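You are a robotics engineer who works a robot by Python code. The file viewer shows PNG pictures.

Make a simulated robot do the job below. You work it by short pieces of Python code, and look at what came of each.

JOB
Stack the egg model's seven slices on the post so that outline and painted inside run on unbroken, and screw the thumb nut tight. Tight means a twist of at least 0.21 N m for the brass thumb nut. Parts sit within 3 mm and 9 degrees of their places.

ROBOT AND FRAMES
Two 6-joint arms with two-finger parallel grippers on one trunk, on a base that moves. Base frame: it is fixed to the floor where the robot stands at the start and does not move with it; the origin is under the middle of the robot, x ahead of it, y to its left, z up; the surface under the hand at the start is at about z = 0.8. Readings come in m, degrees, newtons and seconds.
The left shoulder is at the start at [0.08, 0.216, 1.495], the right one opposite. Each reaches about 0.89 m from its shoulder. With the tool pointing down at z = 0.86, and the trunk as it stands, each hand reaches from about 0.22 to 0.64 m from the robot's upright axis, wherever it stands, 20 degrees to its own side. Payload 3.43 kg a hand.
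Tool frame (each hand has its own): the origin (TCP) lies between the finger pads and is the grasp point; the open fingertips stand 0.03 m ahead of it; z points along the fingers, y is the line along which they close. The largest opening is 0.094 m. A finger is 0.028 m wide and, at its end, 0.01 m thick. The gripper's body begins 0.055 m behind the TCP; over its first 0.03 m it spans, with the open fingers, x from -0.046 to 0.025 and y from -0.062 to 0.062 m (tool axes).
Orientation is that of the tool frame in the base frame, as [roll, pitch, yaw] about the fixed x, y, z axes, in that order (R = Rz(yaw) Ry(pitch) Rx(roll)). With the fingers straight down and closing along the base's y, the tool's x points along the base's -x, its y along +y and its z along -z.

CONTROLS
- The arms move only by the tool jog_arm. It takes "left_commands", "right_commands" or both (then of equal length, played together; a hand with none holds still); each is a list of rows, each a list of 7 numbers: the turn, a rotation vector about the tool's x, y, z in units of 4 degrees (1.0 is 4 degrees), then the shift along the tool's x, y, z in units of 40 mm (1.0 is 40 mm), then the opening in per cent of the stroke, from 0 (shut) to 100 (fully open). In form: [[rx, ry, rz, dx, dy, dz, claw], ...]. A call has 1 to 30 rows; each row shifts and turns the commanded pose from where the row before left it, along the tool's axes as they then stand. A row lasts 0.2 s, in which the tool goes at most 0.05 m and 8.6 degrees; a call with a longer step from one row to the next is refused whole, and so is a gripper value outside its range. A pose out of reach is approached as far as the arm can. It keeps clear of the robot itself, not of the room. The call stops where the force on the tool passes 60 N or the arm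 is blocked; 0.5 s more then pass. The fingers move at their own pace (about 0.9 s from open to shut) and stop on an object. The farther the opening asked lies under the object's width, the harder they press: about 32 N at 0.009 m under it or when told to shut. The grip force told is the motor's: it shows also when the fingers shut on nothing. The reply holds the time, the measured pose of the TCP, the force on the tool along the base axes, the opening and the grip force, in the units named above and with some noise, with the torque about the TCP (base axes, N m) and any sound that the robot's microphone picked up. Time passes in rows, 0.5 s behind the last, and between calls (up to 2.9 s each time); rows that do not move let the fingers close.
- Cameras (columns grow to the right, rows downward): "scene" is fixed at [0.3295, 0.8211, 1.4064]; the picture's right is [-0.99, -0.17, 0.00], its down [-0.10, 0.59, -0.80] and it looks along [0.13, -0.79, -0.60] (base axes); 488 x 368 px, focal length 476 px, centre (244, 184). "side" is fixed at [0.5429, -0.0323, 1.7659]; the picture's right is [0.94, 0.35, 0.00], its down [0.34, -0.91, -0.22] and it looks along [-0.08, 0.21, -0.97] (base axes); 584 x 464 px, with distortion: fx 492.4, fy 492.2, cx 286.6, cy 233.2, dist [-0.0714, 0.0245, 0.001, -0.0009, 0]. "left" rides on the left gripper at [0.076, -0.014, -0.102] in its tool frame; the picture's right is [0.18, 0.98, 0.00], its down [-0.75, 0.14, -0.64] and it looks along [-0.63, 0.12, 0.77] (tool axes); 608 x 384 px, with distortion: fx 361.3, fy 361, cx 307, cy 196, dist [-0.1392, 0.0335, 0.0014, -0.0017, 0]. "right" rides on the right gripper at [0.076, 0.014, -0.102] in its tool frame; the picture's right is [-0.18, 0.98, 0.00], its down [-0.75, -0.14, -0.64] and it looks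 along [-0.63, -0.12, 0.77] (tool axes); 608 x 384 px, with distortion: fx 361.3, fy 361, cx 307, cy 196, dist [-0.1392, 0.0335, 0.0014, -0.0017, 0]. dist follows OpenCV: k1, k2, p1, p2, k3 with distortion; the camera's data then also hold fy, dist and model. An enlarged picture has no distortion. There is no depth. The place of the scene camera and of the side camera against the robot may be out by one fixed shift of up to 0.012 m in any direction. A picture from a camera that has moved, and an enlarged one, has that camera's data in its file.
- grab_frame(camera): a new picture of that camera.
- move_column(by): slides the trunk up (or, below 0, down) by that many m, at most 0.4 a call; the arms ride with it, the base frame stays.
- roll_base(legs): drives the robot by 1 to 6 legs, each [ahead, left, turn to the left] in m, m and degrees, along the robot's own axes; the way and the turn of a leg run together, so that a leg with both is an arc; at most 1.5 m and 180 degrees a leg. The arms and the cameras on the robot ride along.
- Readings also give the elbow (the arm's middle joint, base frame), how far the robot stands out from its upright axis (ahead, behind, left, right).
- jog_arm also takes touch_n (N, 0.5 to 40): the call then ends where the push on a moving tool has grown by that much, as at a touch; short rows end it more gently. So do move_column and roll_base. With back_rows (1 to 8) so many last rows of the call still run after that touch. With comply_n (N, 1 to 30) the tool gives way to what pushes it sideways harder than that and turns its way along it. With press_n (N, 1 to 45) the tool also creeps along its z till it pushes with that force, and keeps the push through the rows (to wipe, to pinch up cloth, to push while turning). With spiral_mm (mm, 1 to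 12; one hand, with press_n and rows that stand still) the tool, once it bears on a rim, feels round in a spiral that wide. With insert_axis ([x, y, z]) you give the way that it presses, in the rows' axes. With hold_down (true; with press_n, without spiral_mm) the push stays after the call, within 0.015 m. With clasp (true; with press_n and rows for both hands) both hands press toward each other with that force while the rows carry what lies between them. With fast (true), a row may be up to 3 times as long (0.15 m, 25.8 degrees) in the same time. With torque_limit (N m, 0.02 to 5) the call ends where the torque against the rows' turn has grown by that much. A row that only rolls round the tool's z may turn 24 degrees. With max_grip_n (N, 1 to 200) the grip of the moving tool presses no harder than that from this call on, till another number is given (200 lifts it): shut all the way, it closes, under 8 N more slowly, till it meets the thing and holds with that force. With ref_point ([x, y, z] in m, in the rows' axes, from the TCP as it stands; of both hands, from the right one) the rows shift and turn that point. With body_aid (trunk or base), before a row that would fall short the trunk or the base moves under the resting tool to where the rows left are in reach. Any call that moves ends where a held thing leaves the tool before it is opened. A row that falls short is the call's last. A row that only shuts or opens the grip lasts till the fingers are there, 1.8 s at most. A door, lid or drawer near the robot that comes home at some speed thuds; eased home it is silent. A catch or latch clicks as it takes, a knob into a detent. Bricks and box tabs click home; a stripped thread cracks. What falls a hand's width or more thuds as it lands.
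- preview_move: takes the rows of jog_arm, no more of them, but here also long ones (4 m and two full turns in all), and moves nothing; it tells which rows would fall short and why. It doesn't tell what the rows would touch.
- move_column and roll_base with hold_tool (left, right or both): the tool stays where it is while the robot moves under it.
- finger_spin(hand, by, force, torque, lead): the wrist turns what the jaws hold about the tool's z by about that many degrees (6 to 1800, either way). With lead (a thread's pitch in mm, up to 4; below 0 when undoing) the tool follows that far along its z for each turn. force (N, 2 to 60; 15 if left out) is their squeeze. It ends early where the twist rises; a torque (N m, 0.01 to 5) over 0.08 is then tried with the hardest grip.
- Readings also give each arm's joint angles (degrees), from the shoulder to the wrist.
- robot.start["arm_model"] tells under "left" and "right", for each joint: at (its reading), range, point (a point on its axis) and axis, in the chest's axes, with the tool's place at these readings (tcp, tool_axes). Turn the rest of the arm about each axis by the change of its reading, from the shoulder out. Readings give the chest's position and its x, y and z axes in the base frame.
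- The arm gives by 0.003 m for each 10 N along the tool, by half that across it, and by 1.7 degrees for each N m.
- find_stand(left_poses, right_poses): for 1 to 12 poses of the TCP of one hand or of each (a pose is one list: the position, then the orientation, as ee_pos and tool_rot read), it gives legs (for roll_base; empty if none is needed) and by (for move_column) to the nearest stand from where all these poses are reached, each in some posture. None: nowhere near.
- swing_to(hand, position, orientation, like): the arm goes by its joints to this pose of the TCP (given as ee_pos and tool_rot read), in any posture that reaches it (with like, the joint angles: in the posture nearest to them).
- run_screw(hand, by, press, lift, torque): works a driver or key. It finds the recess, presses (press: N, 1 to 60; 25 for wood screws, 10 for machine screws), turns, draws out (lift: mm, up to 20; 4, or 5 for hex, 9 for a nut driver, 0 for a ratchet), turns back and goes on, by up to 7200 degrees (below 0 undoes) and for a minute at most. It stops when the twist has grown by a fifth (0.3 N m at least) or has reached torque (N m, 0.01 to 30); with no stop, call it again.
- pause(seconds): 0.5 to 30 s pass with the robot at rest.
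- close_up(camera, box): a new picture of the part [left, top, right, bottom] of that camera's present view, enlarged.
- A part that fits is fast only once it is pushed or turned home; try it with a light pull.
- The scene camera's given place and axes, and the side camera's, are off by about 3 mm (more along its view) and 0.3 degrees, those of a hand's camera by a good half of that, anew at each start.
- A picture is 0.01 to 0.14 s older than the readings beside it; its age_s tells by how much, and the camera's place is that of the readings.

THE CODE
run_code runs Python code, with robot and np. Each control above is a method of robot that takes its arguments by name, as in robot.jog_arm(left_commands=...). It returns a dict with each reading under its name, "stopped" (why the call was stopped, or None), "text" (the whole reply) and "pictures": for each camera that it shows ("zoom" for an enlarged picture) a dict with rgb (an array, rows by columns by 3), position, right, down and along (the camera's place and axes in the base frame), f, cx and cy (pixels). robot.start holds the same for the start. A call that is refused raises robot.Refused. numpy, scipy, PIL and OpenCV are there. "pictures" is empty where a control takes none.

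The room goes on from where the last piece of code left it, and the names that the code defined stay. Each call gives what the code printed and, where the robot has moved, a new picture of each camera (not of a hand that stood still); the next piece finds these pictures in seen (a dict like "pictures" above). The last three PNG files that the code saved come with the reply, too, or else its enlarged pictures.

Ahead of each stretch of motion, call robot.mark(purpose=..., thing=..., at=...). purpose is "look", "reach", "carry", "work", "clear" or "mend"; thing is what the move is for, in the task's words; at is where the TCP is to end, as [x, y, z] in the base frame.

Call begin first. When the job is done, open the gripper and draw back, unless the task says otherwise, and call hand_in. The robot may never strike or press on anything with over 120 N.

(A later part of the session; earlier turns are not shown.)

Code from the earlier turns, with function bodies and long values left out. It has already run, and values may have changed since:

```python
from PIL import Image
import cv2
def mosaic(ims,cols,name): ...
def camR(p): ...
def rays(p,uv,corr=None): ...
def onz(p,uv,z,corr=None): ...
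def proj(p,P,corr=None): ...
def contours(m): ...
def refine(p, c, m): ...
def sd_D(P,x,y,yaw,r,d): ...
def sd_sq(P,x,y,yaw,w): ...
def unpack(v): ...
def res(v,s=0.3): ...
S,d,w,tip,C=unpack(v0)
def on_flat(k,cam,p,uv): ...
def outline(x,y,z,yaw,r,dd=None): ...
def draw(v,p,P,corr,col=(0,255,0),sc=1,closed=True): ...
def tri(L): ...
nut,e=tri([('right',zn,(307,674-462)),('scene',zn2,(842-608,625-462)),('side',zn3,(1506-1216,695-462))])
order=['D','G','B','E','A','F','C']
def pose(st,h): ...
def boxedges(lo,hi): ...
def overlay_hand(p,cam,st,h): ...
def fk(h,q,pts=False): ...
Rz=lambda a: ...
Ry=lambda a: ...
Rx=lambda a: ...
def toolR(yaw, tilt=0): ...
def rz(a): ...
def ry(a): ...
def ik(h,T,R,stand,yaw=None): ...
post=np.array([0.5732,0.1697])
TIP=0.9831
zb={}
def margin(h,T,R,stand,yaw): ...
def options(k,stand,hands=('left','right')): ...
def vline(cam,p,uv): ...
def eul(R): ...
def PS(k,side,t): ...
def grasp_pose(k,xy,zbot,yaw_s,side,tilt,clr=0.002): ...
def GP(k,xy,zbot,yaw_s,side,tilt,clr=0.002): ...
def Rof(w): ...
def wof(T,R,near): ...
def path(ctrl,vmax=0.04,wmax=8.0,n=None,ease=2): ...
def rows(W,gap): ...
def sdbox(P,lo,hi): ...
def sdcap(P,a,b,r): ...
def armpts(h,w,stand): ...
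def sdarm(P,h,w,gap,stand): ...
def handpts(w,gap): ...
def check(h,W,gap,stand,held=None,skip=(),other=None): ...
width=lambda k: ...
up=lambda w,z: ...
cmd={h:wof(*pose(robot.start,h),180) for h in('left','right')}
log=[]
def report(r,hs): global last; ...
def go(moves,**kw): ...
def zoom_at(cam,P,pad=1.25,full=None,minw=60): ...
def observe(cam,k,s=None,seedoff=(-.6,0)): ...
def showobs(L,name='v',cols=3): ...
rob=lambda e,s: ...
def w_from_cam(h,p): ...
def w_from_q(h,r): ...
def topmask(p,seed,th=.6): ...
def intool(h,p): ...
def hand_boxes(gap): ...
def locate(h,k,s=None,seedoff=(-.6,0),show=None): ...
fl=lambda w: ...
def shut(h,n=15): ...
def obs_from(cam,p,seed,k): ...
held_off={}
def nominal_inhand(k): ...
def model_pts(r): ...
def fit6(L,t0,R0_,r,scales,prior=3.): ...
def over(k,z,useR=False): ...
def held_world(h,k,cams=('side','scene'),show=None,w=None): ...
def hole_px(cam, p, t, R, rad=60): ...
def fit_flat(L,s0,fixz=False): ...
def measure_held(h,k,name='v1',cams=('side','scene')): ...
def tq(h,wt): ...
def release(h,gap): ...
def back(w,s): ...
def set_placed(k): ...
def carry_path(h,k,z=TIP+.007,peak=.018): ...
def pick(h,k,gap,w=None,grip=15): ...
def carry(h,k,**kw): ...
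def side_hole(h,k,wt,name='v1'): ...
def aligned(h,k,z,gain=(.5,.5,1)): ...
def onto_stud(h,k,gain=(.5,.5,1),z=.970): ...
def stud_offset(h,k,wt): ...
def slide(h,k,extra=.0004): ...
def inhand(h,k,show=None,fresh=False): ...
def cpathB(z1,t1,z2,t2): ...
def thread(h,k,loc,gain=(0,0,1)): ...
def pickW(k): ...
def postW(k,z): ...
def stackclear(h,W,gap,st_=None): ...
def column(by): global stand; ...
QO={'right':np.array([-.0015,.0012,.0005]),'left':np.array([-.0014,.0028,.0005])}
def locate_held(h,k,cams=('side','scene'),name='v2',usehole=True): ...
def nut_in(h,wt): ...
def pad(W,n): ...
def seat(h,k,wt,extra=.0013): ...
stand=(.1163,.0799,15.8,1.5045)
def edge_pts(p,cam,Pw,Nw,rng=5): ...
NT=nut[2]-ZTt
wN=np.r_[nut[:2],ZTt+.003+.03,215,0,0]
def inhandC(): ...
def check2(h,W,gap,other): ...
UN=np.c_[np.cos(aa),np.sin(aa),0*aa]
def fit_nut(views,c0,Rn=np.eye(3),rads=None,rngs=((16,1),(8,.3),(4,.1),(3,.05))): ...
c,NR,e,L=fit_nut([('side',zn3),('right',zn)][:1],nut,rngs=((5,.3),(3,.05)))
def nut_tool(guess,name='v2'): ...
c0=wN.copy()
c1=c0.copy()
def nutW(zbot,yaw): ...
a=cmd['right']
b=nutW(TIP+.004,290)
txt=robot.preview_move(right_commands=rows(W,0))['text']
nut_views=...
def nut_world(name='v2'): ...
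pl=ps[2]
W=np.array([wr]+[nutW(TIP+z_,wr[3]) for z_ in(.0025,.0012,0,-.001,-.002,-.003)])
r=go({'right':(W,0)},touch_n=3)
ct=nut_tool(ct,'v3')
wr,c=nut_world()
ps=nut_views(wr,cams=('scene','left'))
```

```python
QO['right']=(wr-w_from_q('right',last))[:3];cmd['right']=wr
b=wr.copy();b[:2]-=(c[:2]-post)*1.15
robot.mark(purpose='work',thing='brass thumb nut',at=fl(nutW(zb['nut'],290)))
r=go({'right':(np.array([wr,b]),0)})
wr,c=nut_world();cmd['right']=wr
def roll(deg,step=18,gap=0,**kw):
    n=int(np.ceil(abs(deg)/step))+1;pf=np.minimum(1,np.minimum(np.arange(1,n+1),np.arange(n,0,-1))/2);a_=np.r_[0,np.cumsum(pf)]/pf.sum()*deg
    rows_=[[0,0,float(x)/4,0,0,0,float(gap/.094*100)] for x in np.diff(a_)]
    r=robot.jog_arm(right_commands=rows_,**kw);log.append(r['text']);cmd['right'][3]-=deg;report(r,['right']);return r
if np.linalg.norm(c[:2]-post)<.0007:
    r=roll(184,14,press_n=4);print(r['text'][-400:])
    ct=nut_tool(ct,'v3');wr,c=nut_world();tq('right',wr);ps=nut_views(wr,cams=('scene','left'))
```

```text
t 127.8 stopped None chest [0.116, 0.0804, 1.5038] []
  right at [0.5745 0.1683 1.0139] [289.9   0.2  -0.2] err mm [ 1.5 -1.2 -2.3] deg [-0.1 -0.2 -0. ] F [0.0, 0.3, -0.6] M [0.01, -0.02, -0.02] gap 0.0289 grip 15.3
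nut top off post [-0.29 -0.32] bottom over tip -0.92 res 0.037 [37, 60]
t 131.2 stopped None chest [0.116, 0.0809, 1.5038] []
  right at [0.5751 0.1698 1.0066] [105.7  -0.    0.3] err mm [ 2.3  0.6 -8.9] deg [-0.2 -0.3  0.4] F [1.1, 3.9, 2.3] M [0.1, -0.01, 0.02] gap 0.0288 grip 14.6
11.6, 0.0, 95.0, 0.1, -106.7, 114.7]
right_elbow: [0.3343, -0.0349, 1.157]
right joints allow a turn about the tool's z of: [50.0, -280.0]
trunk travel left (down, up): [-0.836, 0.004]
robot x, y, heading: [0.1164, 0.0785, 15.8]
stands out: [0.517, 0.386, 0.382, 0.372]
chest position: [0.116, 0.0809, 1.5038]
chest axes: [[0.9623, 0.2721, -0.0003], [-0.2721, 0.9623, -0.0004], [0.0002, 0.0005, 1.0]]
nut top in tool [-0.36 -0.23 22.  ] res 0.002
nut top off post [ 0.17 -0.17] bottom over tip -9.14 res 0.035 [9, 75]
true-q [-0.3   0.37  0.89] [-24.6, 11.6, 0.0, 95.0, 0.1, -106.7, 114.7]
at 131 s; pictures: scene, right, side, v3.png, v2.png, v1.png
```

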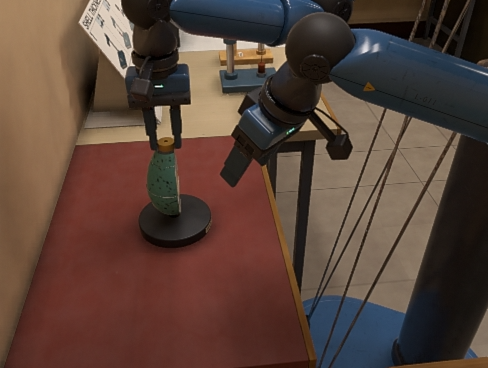

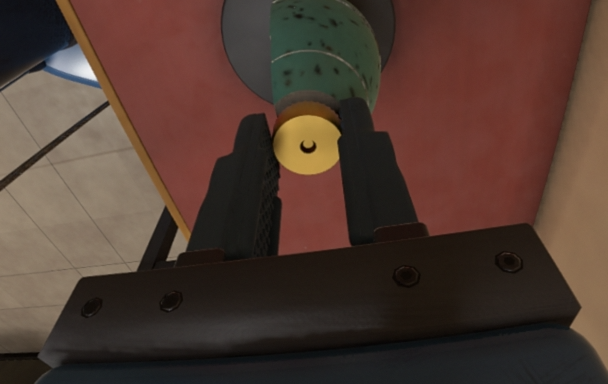

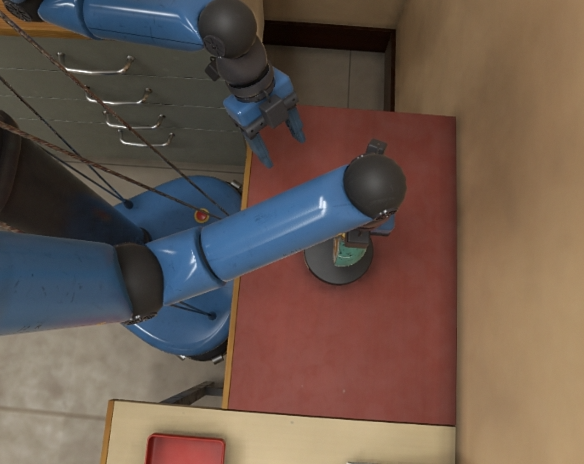

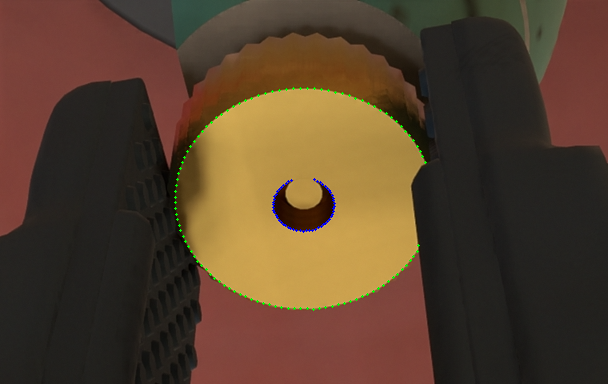

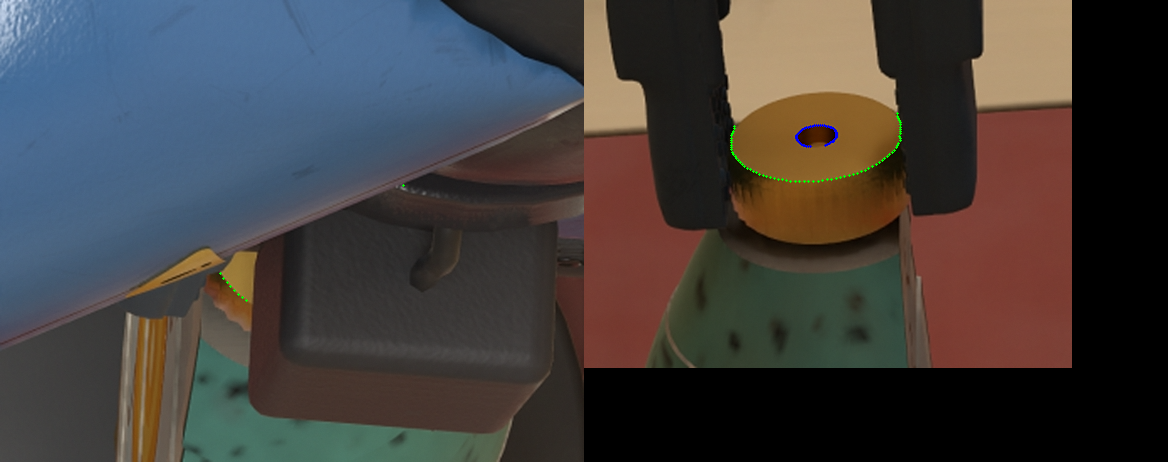

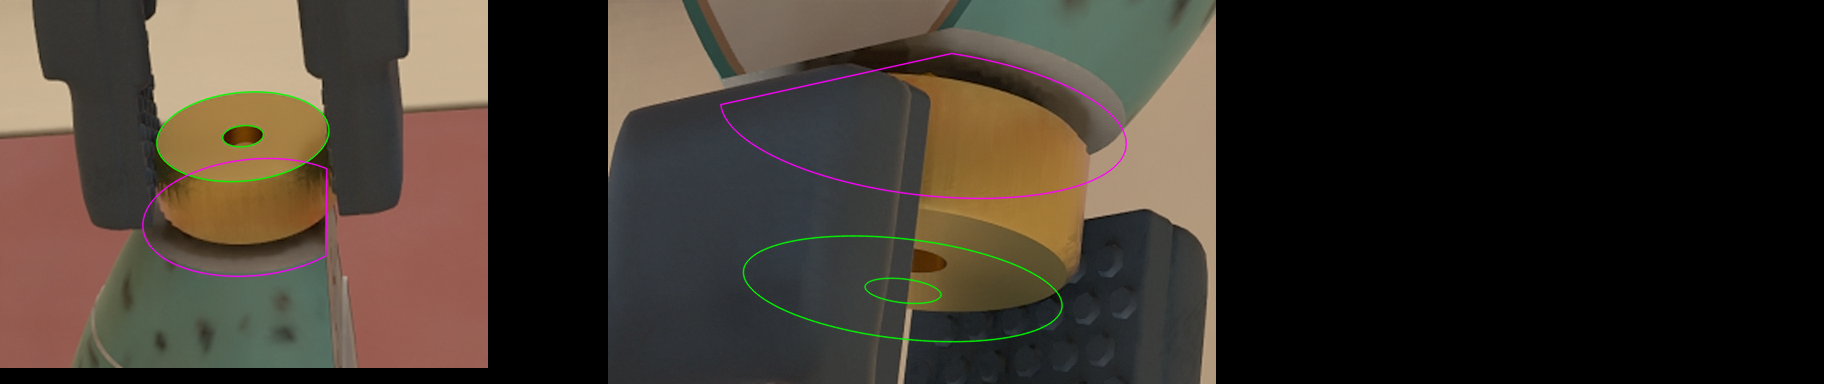

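```python
QO['right']=(wr-w_from_q('right',last))[:3];cmd['right']=wr
sh=Rof(wr).T@np.array([.00015,.0006,0])/.04
rows_=[[0,0,a_/4,float(sh[0]*f),float(sh[1]*f),0,0] for a_,f in((6,.5),(12,.5),(12,0),(9,0),(5,0))]
r=robot.jog_arm(right_commands=rows_,press_n=4);cmd['right'][3]-=44;report(r,['right'])
ct=nut_tool(ct,'v3');wr,c=nut_world();tq('right',wr)
```

```text
t 132.6 stopped None chest [0.1158, 0.0808, 1.5038] []
  right at [0.5756 0.1698 1.0064] [61.9 -0.1 -0. ] err mm [ 2.1 -0.1 -1. ] deg [ 0.2 -0.1 -0.1] F [2.1, 2.3, 2.1] M [0.01, 0.04, 0.02] gap 0.0288 grip 15.0
nut top in tool [-0.41 -0.26 22.04] res 0.002
nut top off post [0.04 0.01] bottom over tip -9.16 res 0.021 [7, 12]
true-q [-0.78 -0.19  0.68] [-24.6, 11.7, 0.0, 94.9, 0.1, -106.6, 158.5]
at 133 s; pictures: scene, right, side, v3.png, v2.png
```

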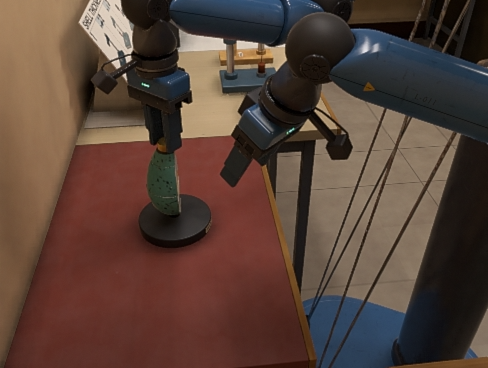

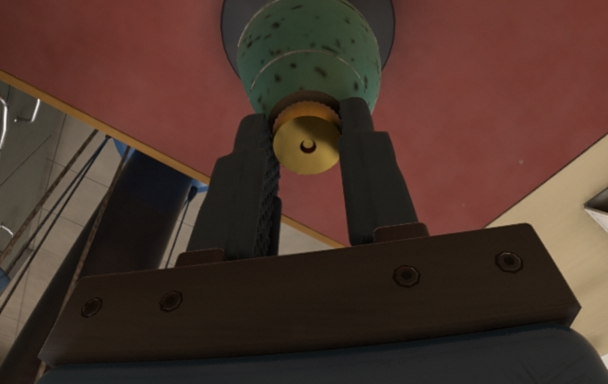

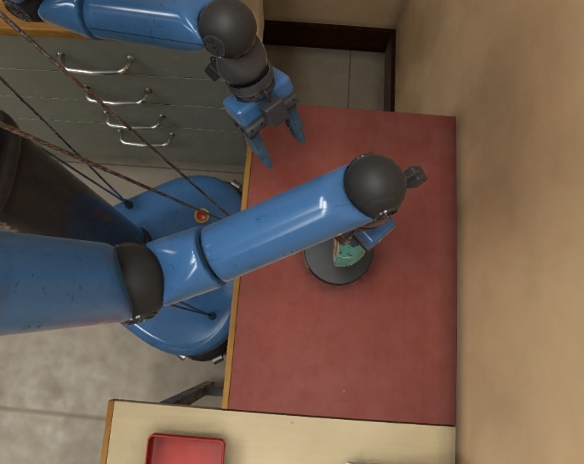

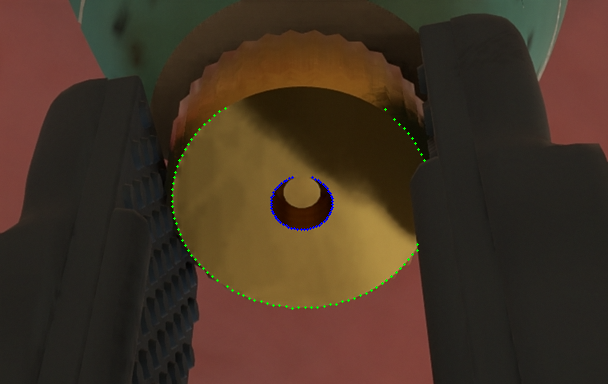

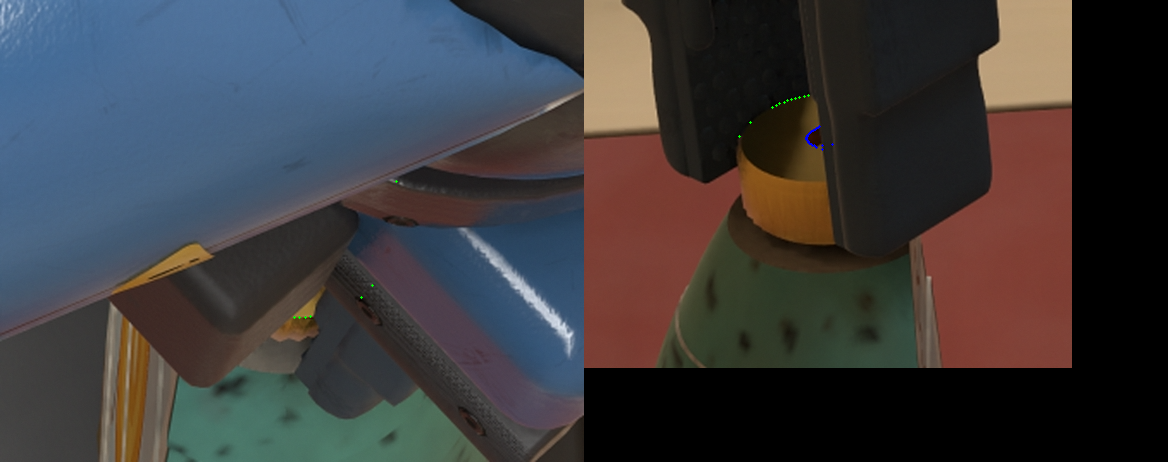

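```python
r=robot.finger_spin(hand='right',by=720,force=15,lead=1.0);print(r['text']);last=r
cmd['right']=w_from_q('right',last);cmd['right'][3]=180+15.8-r['right_joint angles'][0]-r['right_joint angles'][6]
ct=nut_tool(ct,'v3');wr,c=nut_world();tq('right',wr);ps=nut_views(wr,cams=('scene','left'))
```

```text
time_s: 169.0
left_ee_pos: [0.4162, 0.2602, 1.0297]
left_tool_rot: [179.7, 27.8, 149.9]
left_contact_force: [0.2, -0.6, -0.1]
left_mean force: [0.34, 0.27, -0.17]
left_wrist_torque: [0.03, 0.03, -0.02]
left_finger_gap: 0.0577
left_grasp_force: 0.0
left_joint angles: [-16.2, -24.5, 0.0, 130.4, 13.3, -81.3, -28.8]
left_elbow: [0.0166, 0.3117, 1.1609]
right_ee_pos: [0.5742, 0.1678, 1.0035]
right_tool_rot: [-179.2, -0.8, -118.1]
right_contact_force: [0.3, -0.3, -0.1]
right_mean force: [-0.09, -0.02, 0.53]
right_wrist_torque: [-0.01, 0.02, -0.01]
right_finger_gap: 0.0446
right_grasp_force: 0.0
right_joint angles: [-25.2, 11.8, 0.0, 94.2, -1.1, -106.4, -21.2]
right_elbow: [0.334, -0.0343, 1.1552]
trunk travel left (down, up): [-0.836, 0.004]
robot x, y, heading: [0.1164, 0.0785, 15.8]
stands out: [0.517, 0.386, 0.382, 0.372]
chest position: [0.1159, 0.0803, 1.5038]
chest axes: [[0.9623, 0.272, -0.0002], [-0.272, 0.9623, 0.0], [0.0002, 0.0001, 1.0]]
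fingers rolled: 720.0
strokes: 6
nut top in tool [ 0.76 -0.16 20.35] res 0.041
nut top off post [ 0.09 -0.03] bottom over tip -11.17 res 0.038 [40, 24]
true-q [-0.73  1.04  0.04] [-25.2, 11.8, 0.0, 94.2, -1.1, -106.4, -21.2]
at 169 s; pictures: scene, right, side, v3.png, v2.png, v1.png
```

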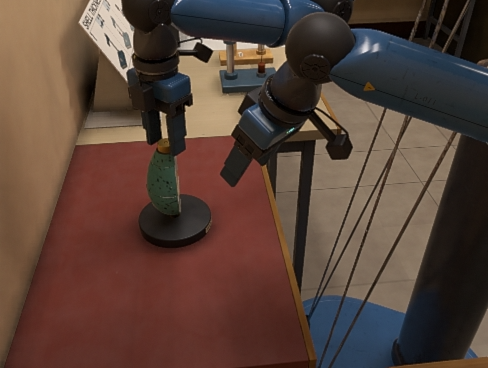

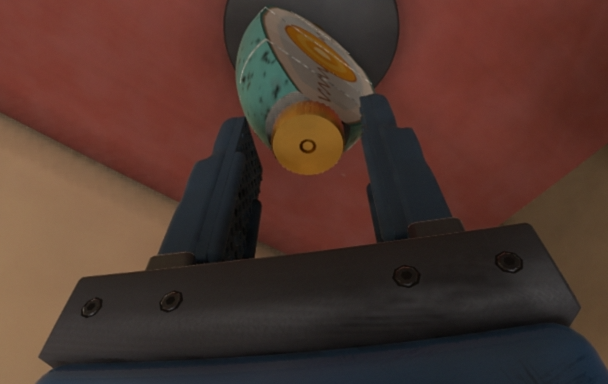

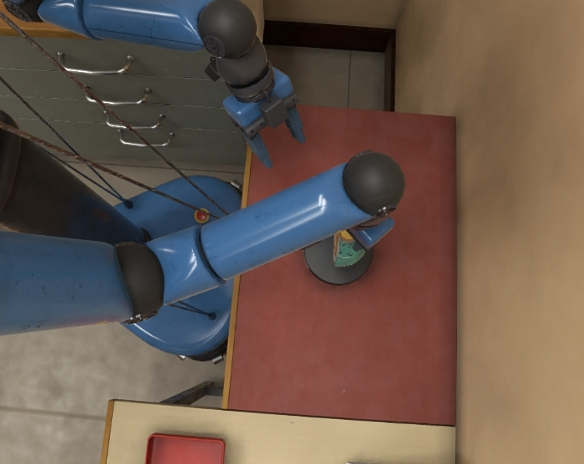

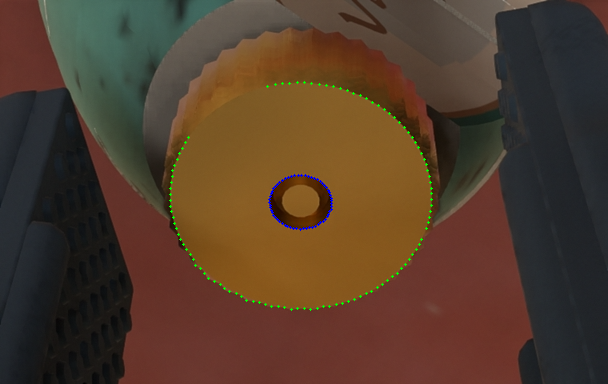

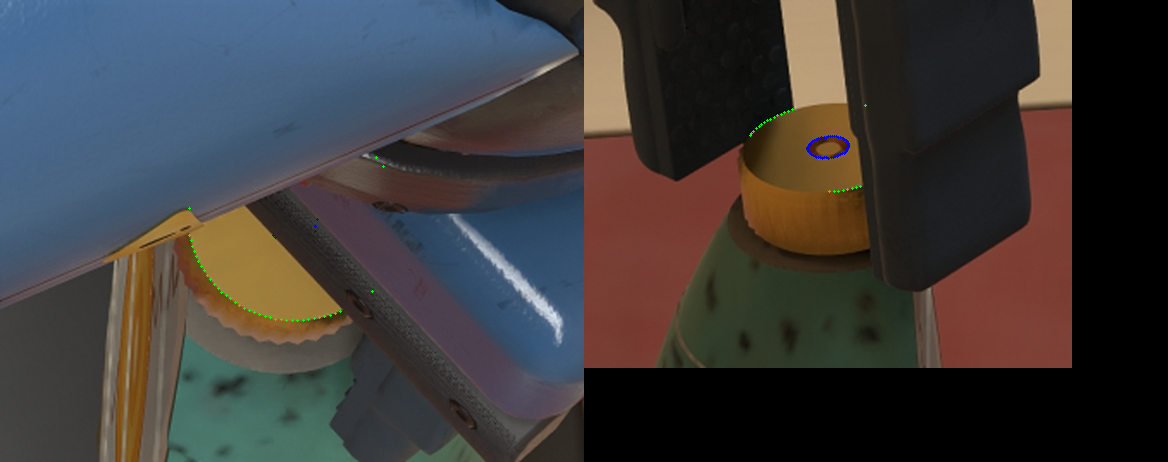

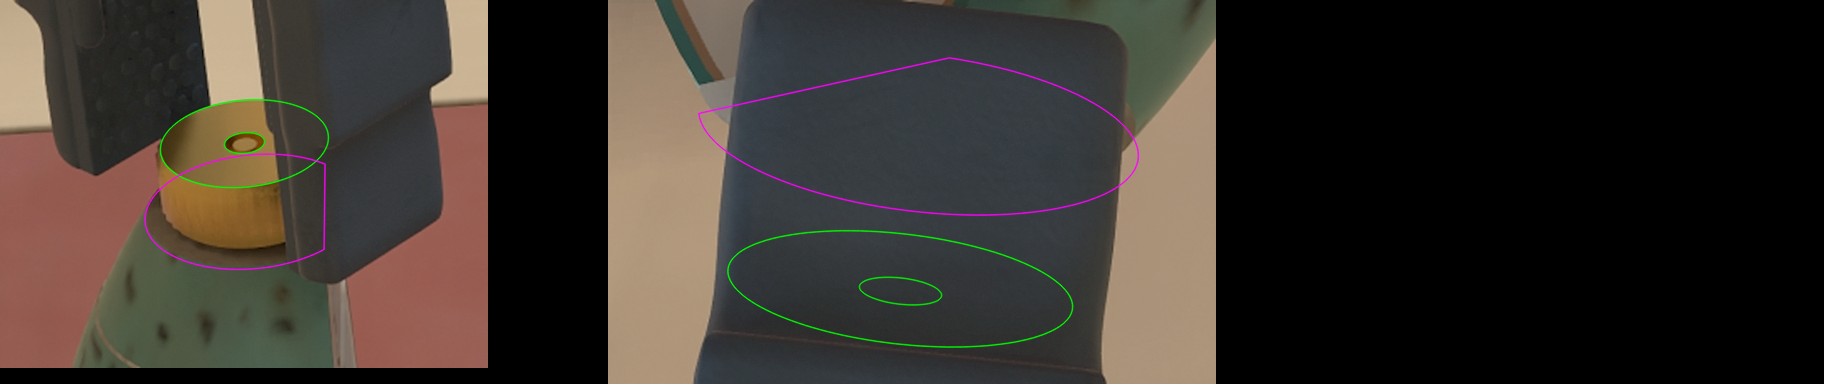

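```python
r=robot.finger_spin(hand='right',by=960,force=15,lead=1.0);print(r['text'][300:]);last=r
cmd['right']=w_from_q('right',last);cmd['right'][3]=180+15.8-r['right_joint angles'][0]-r['right_joint angles'][6]
ct=nut_tool(ct,'v3');wr,c=nut_world();tq('right',wr);ps=nut_views(wr,cams=('scene','left'))
```

```text
-81.3, -28.8]
left_elbow: [0.0166, 0.3117, 1.1609]
right_ee_pos: [0.5751, 0.1693, 1.0008]
right_tool_rot: [-179.3, 0.7, 145.8]
right_contact_force: [0.3, -0.3, -0.7]
right_mean force: [-0.33, 0.07, 0.35]
right_wrist_torque: [-0.02, -0.02, 0.0]
right_finger_gap: 0.0443
right_grasp_force: 0.1
right_joint angles: [-25.1, 11.7, 0.0, 93.9, -0.9, -106.1, 74.8]
right_elbow: [0.334, -0.0343, 1.1552]
trunk travel left (down, up): [-0.836, 0.004]
robot x, y, heading: [0.1164, 0.0785, 15.8]
stands out: [0.519, 0.386, 0.382, 0.372]
chest position: [0.1159, 0.0803, 1.5038]
chest axes: [[0.9623, 0.272, -0.0002], [-0.272, 0.9623, 0.0], [0.0002, 0.0001, 1.0]]
fingers rolled: 536.0
strokes: 6
stopped: it turns too hard, or the strokes slip, at about 0.31 N m
nut top in tool [-0.16 -0.53 20.84] res 0.028
nut top off post [0.08 0.07] bottom over tip -12.68 res 0.04 [16, 64]
true-q [-0.25  1.28  1.43] [-25.1, 11.7, 0.0, 93.9, -0.9, -106.1, 74.8]
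at 201 s; pictures: scene, right, side, v3.png, v2.png, v1.png
```

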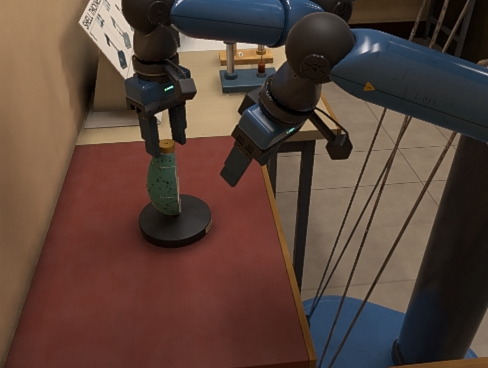

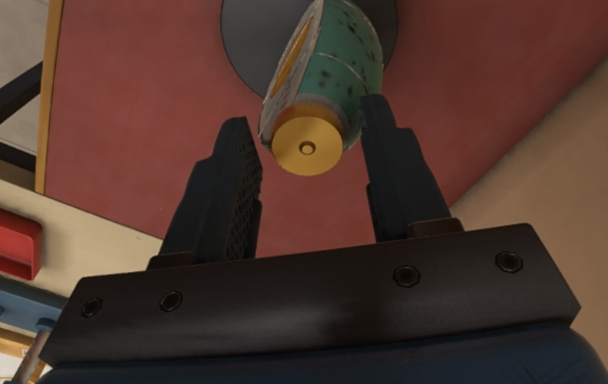

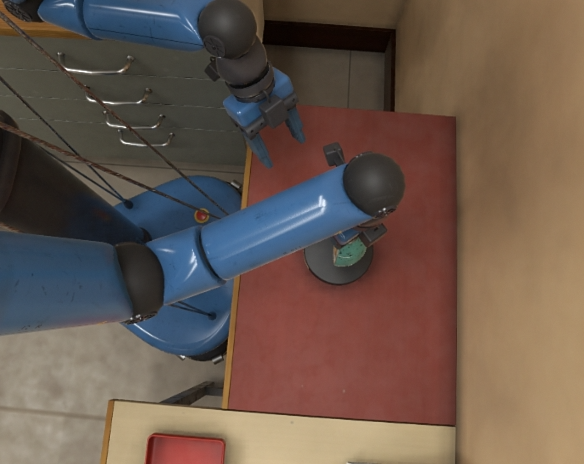

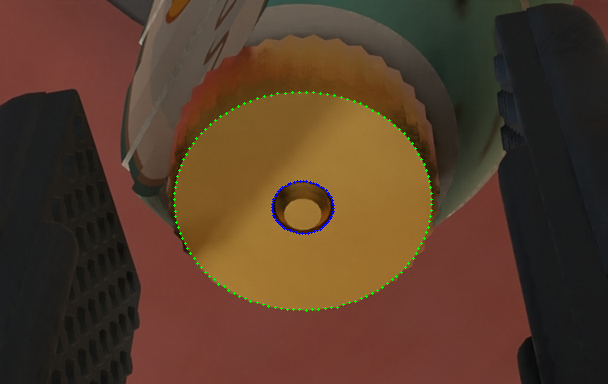

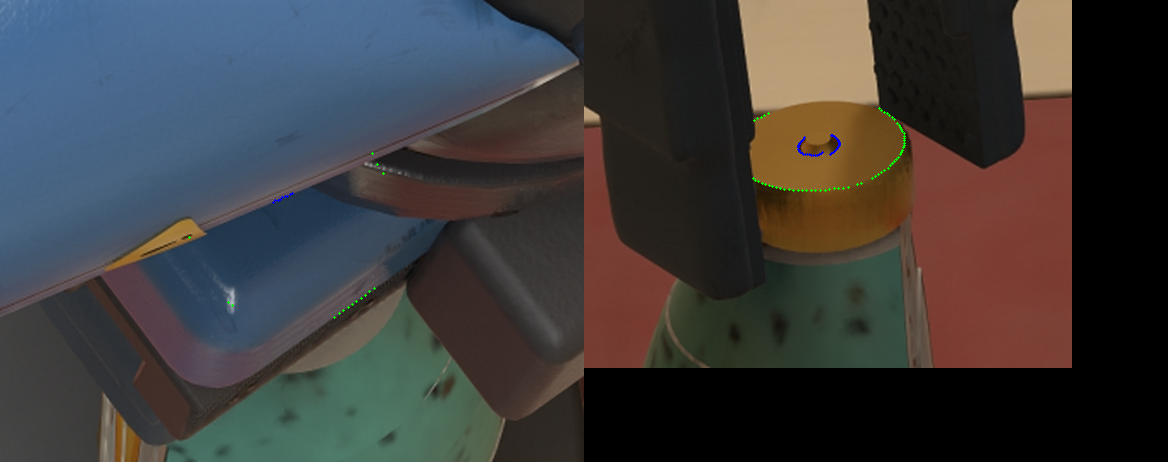

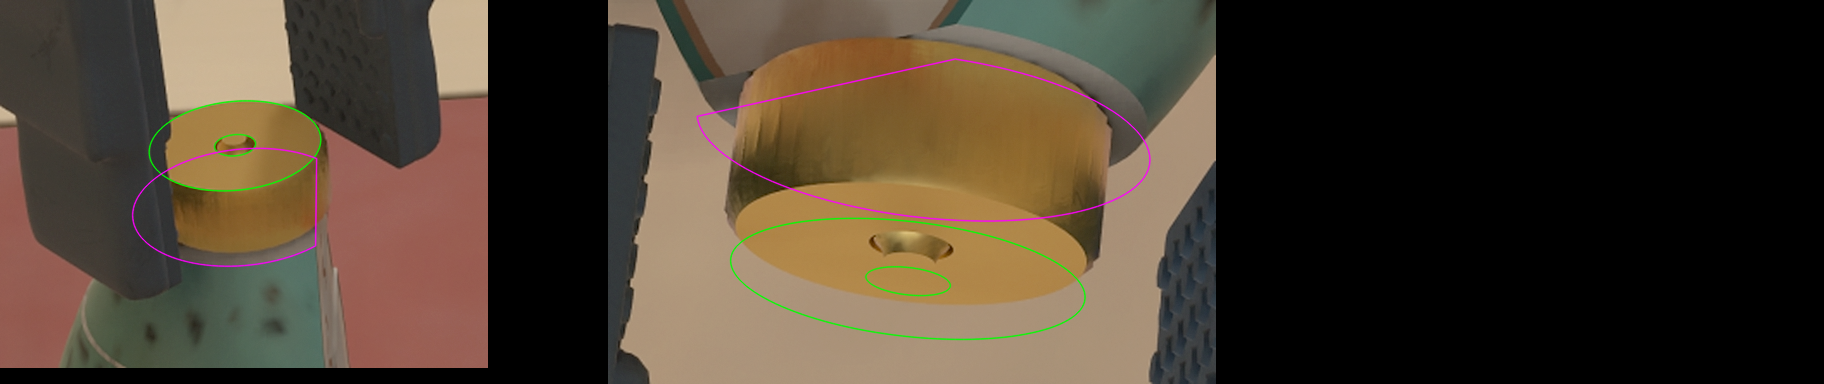

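```python
before=zoom_at('left',np.r_[post,.977]+UN*.02,1.1,minw=48)
r=shut('right',16);m0=r['right_wrist_torque'];y0=r['right_tool_rot'][2]
r=robot.jog_arm(right_commands=[[0,0,.6/4,0,0,0,0]]*28,torque_limit=0.28);report(r,['right']);print(m0,r['right_wrist_torque'],'turned',y0-r['right_tool_rot'][2]);print(r['text'][-300:])
after=zoom_at('left',np.r_[post,.977]+UN*.02,1.1,minw=48);mosaic([before['rgb'],after['rgb']],2,'v1')
```

```text
t 202.6 stopped None chest [0.1156, 0.0801, 1.5038] []
  right at [0.5751 0.1691 1.0012] [145.8  -0.7   0.7] err mm [ 1.5 -0.3 -0.1] deg [-0.3  0.  -0. ] F [-1.2, -0.2, 0.7] M [0.03, 0.05, -0.01] gap 0.0288 grip 14.3
t 206.4 stopped stopped in row 9 (right hand): the torque grew by the amount asked; the commanded pose is now the measured one chest [0.1156, 0.0803, 1.5038] []
  right at [0.5752 0.1689 1.0012] [141.7  -0.5   0.5] err mm [ 1.6 -0.5 -0.1] deg [-4.4  0.2 -0.2] F [1.5, 1.5, 1.0] M [-0.07, 0.08, 0.0] gap 0.0288 grip 14.0
[0.03, 0.05, -0.01] [-0.07, 0.08, 0.0] turned 4.100000000000023
 [0.1164, 0.0785, 15.8]
stands out: [0.519, 0.386, 0.382, 0.372]
chest position: [0.1156, 0.0803, 1.5038]
chest axes: [[0.9623, 0.2719, 0.0], [-0.2719, 0.9623, -0.0001], [0.0, 0.0001, 1.0]]
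stopped in row 9 (right hand): the torque grew by the amount asked; the commanded pose is now the measured one
at 206 s; pictures: scene, right, side, v1.png
```

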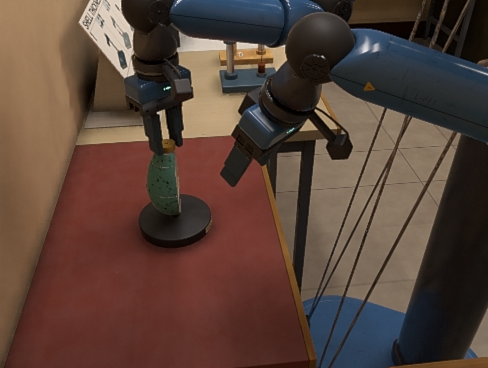

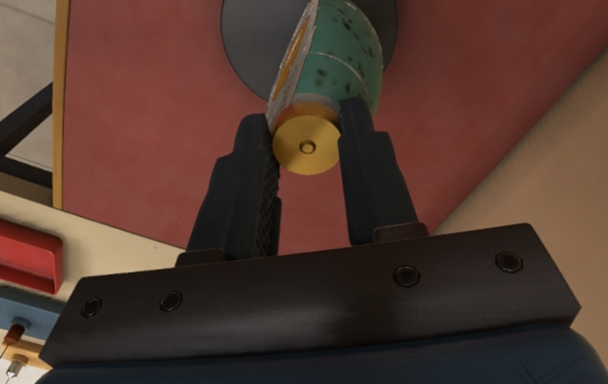

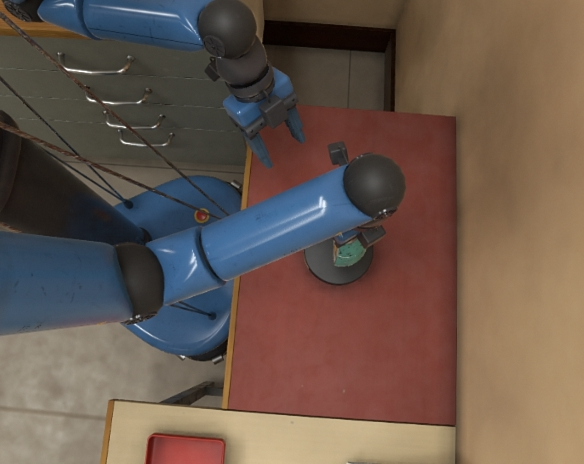

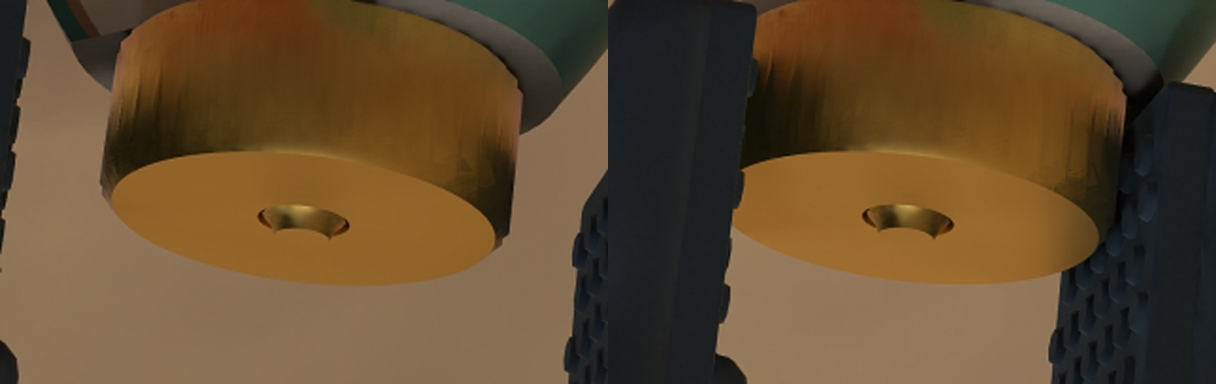

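```python
c0=w_from_q('right',last);c0[:3]+=[-.0003,.0012,.001];cmd['right']=c0
ex=-np.r_[rz(c0[3])[:,0],0,0,0];parkR=np.r_[.58,-.01,1.02,150,0,0]
W=path([c0,up(c0,.028),up(c0,.034)+ex*.025+[0,-.02,0,0,0,0],parkR],vmax=.035)
check2('right',W,.056,cmd['left']);stackclear('right',W,.056)
NP=np.vstack([np.r_[post,z_]+UN[::6]*.0156 for z_ in(.971,.983)]);print([round(sdarm(NP,'right',w,.056,stand).min()*1000) for w in W])
txt=robot.preview_move(right_commands=rows(W,.056))['text'];print(txt)
if 'short' not in txt:
    robot.mark(purpose='clear',thing='brass thumb nut',at=fl(parkR))
    release('right',.056);r=go({'right':(W,.056)})
    EP=np.vstack([outline(*post,z_,0,.045,.045) for z_ in(.835,.99)])
    pe=zoom_at('left',EP,1.05);mosaic([cv2.resize(pe['rgb'][::-1,::-1],None,fx=2,fy=2,interpolation=cv2.INTER_CUBIC)],1,'v1')
    vis=[]
    for cam in('scene','side'):
        p=zoom_at(cam,EP,1.1);v=cv2.resize(p['rgb'],None,fx=1.6,fy=1.6,interpolation=cv2.INTER_CUBIC);v2=v.copy()
        for k in ['cap']+order: draw(v2,p,outline(*S[k]),C[cam],(255,0,255),sc=1.6)
        vis+=[v,v2]
    mosaic(vis,2,'v2')
```

```text
right 9 joint 2.599235968850749 other 0.055187661306496515 wall 0.1640153857785105
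 stack [10, 15, 24, 28, 37, 57, 81, 98, 110, 116]
[12, 12, 11, 16, 31, 55, 78, 97, 110, 117]
every row is in reach
t 207.2 stopped None chest [0.1158, 0.0803, 1.5038] []
  right at [0.5754 0.169  1.0009] [141.7  -0.5   0.5] err mm [ 2.2 -1.4 -1.5] deg [ 0.1 -0.1 -0.1] F [0.4, 0.9, 1.2] M [0.02, -0.01, -0.01] gap 0.0556 grip 0.0
t 209.4 stopped None chest [0.1157, 0.0801, 1.5038] []
  right at [ 0.5816 -0.0128  1.0182] [149.8   0.2  -0.3] err mm [ 1.6 -2.8 -1.8] deg [-0.2  0.2 -0.3] F [0.5, -0.4, -0.2] M [0.03, 0.0, 0.01] gap 0.0556 grip 0.0
at 209 s; pictures: scene, right, side, v1.png, v2.png
```

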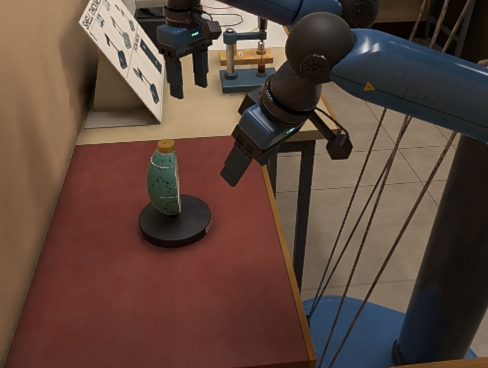

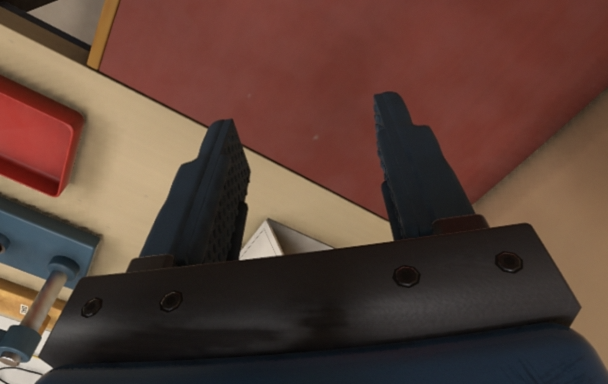

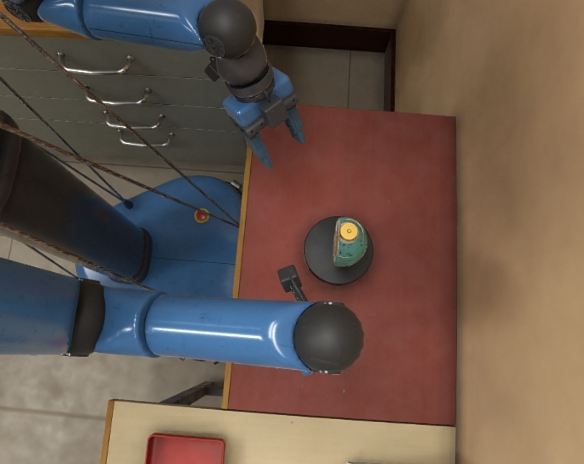

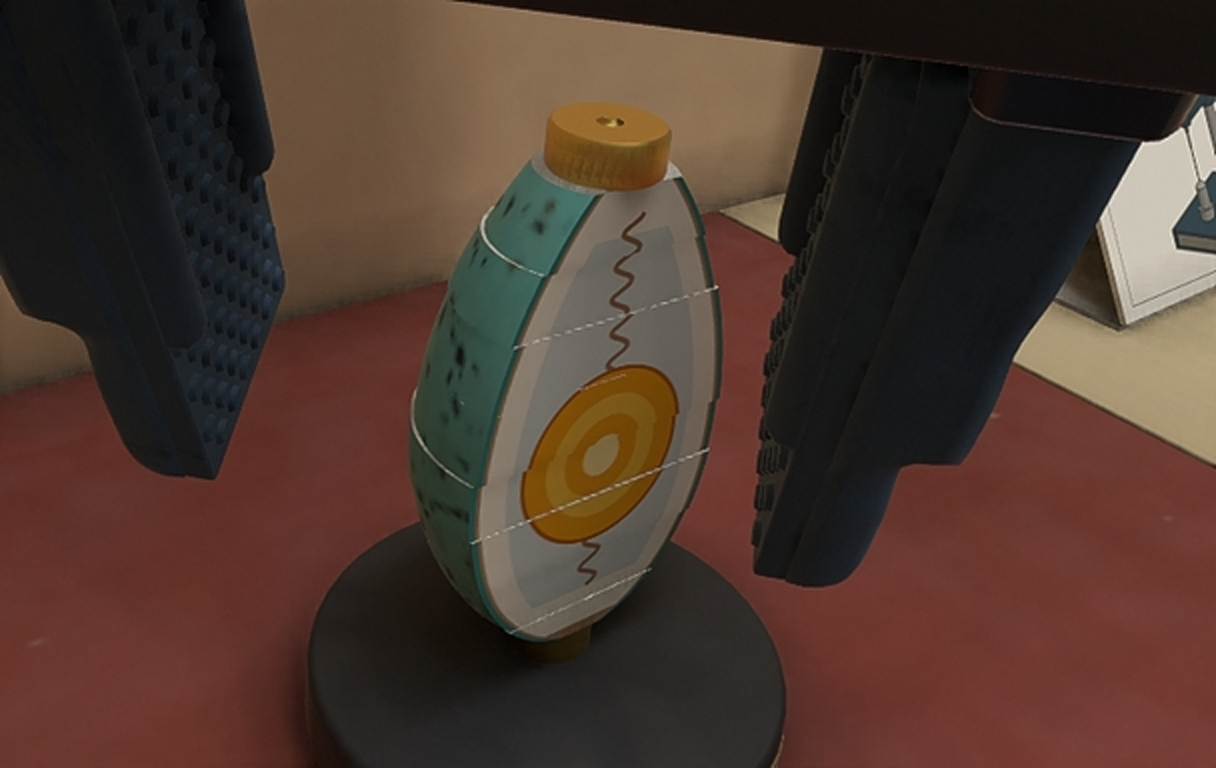

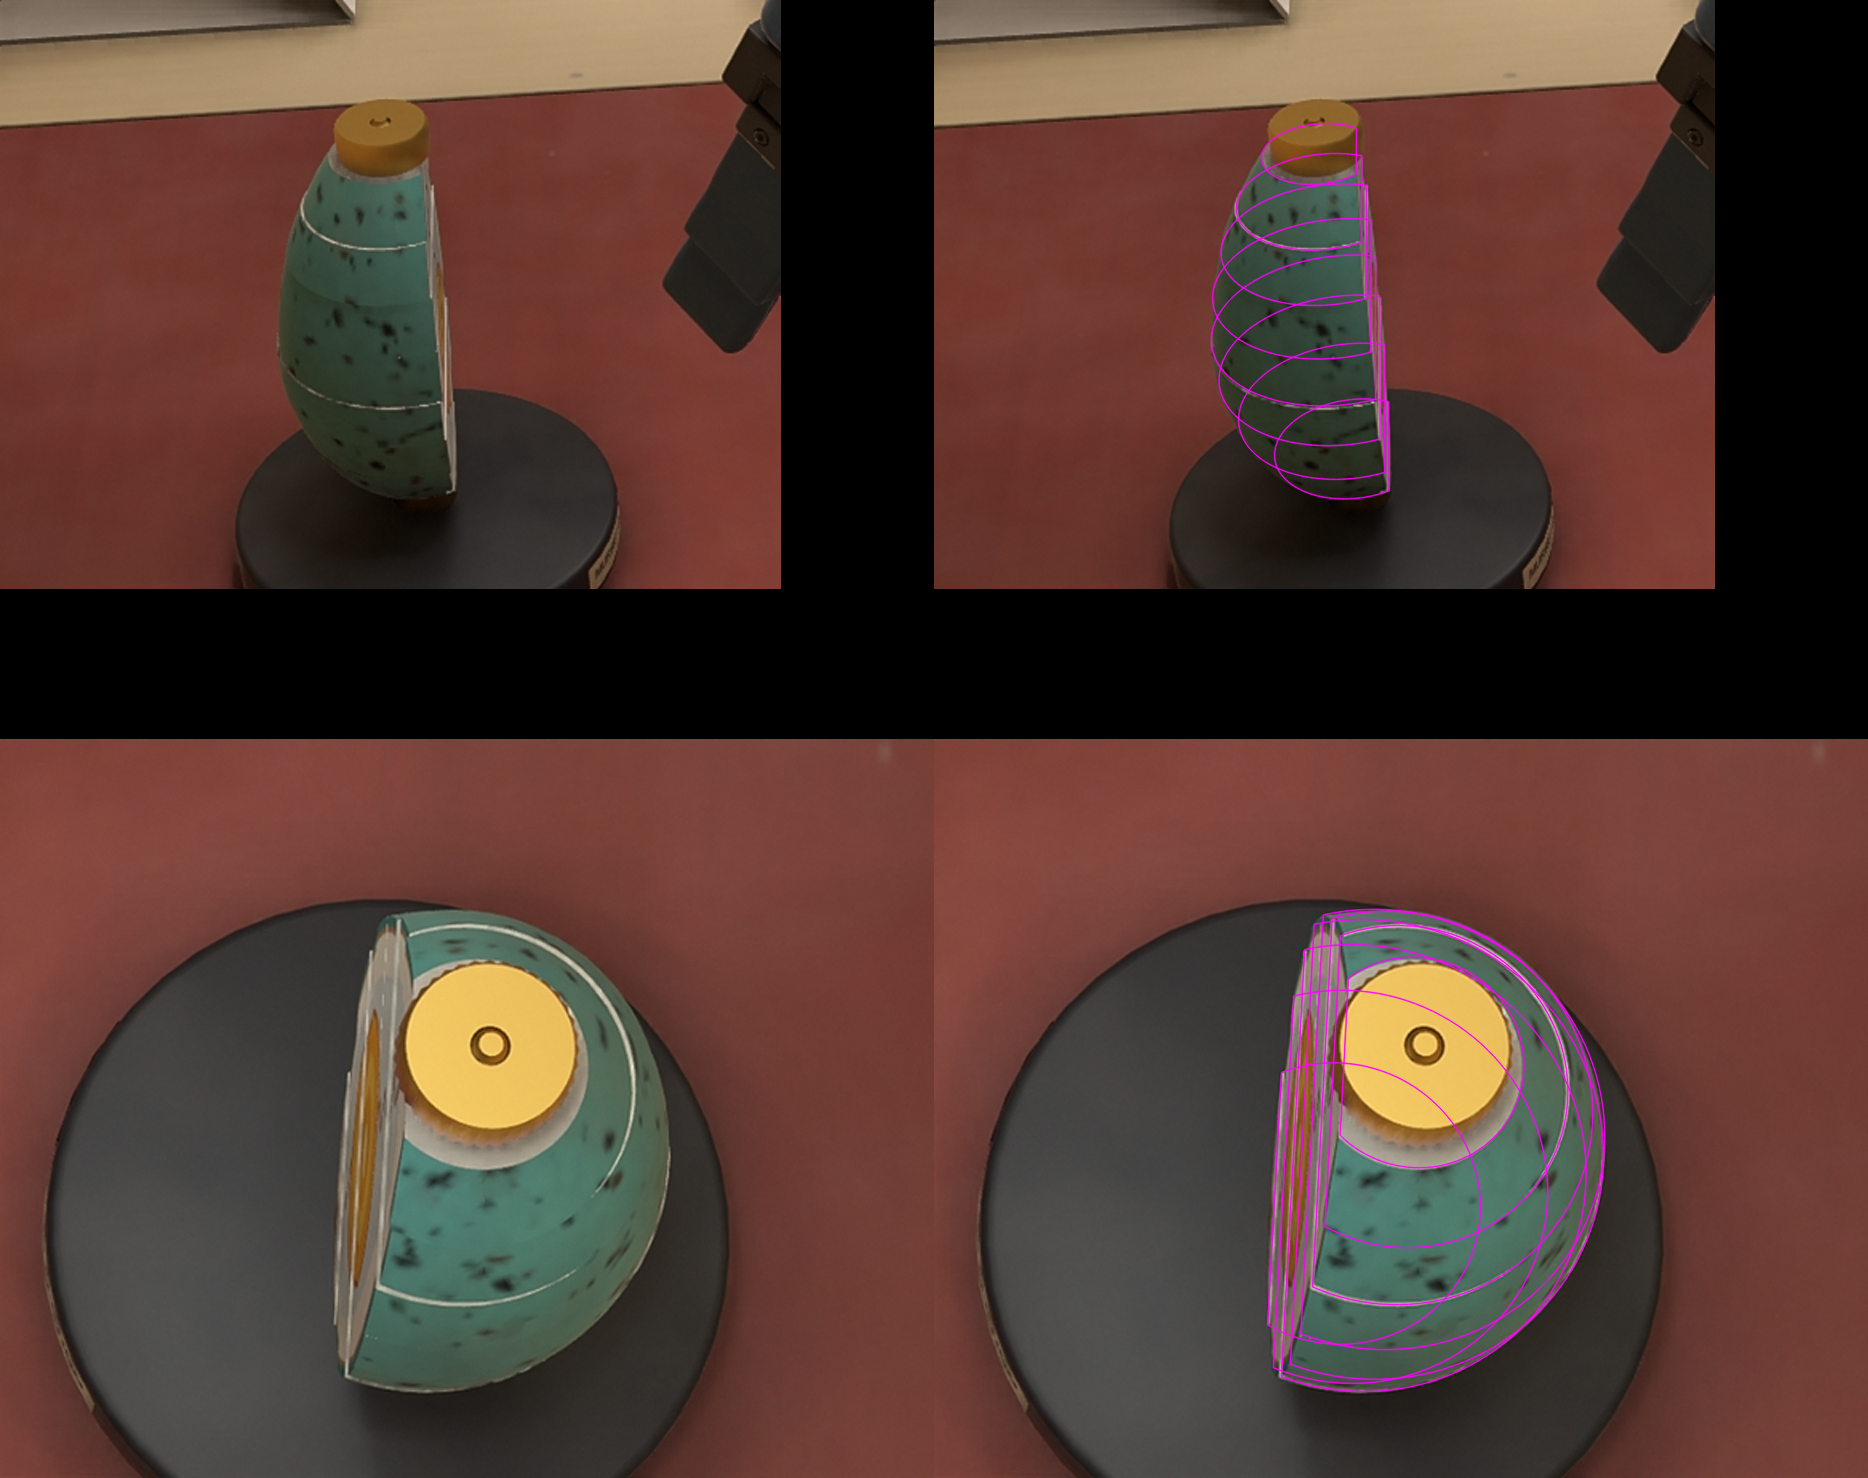

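Request:
hand_in()

```text
Handed in.
```

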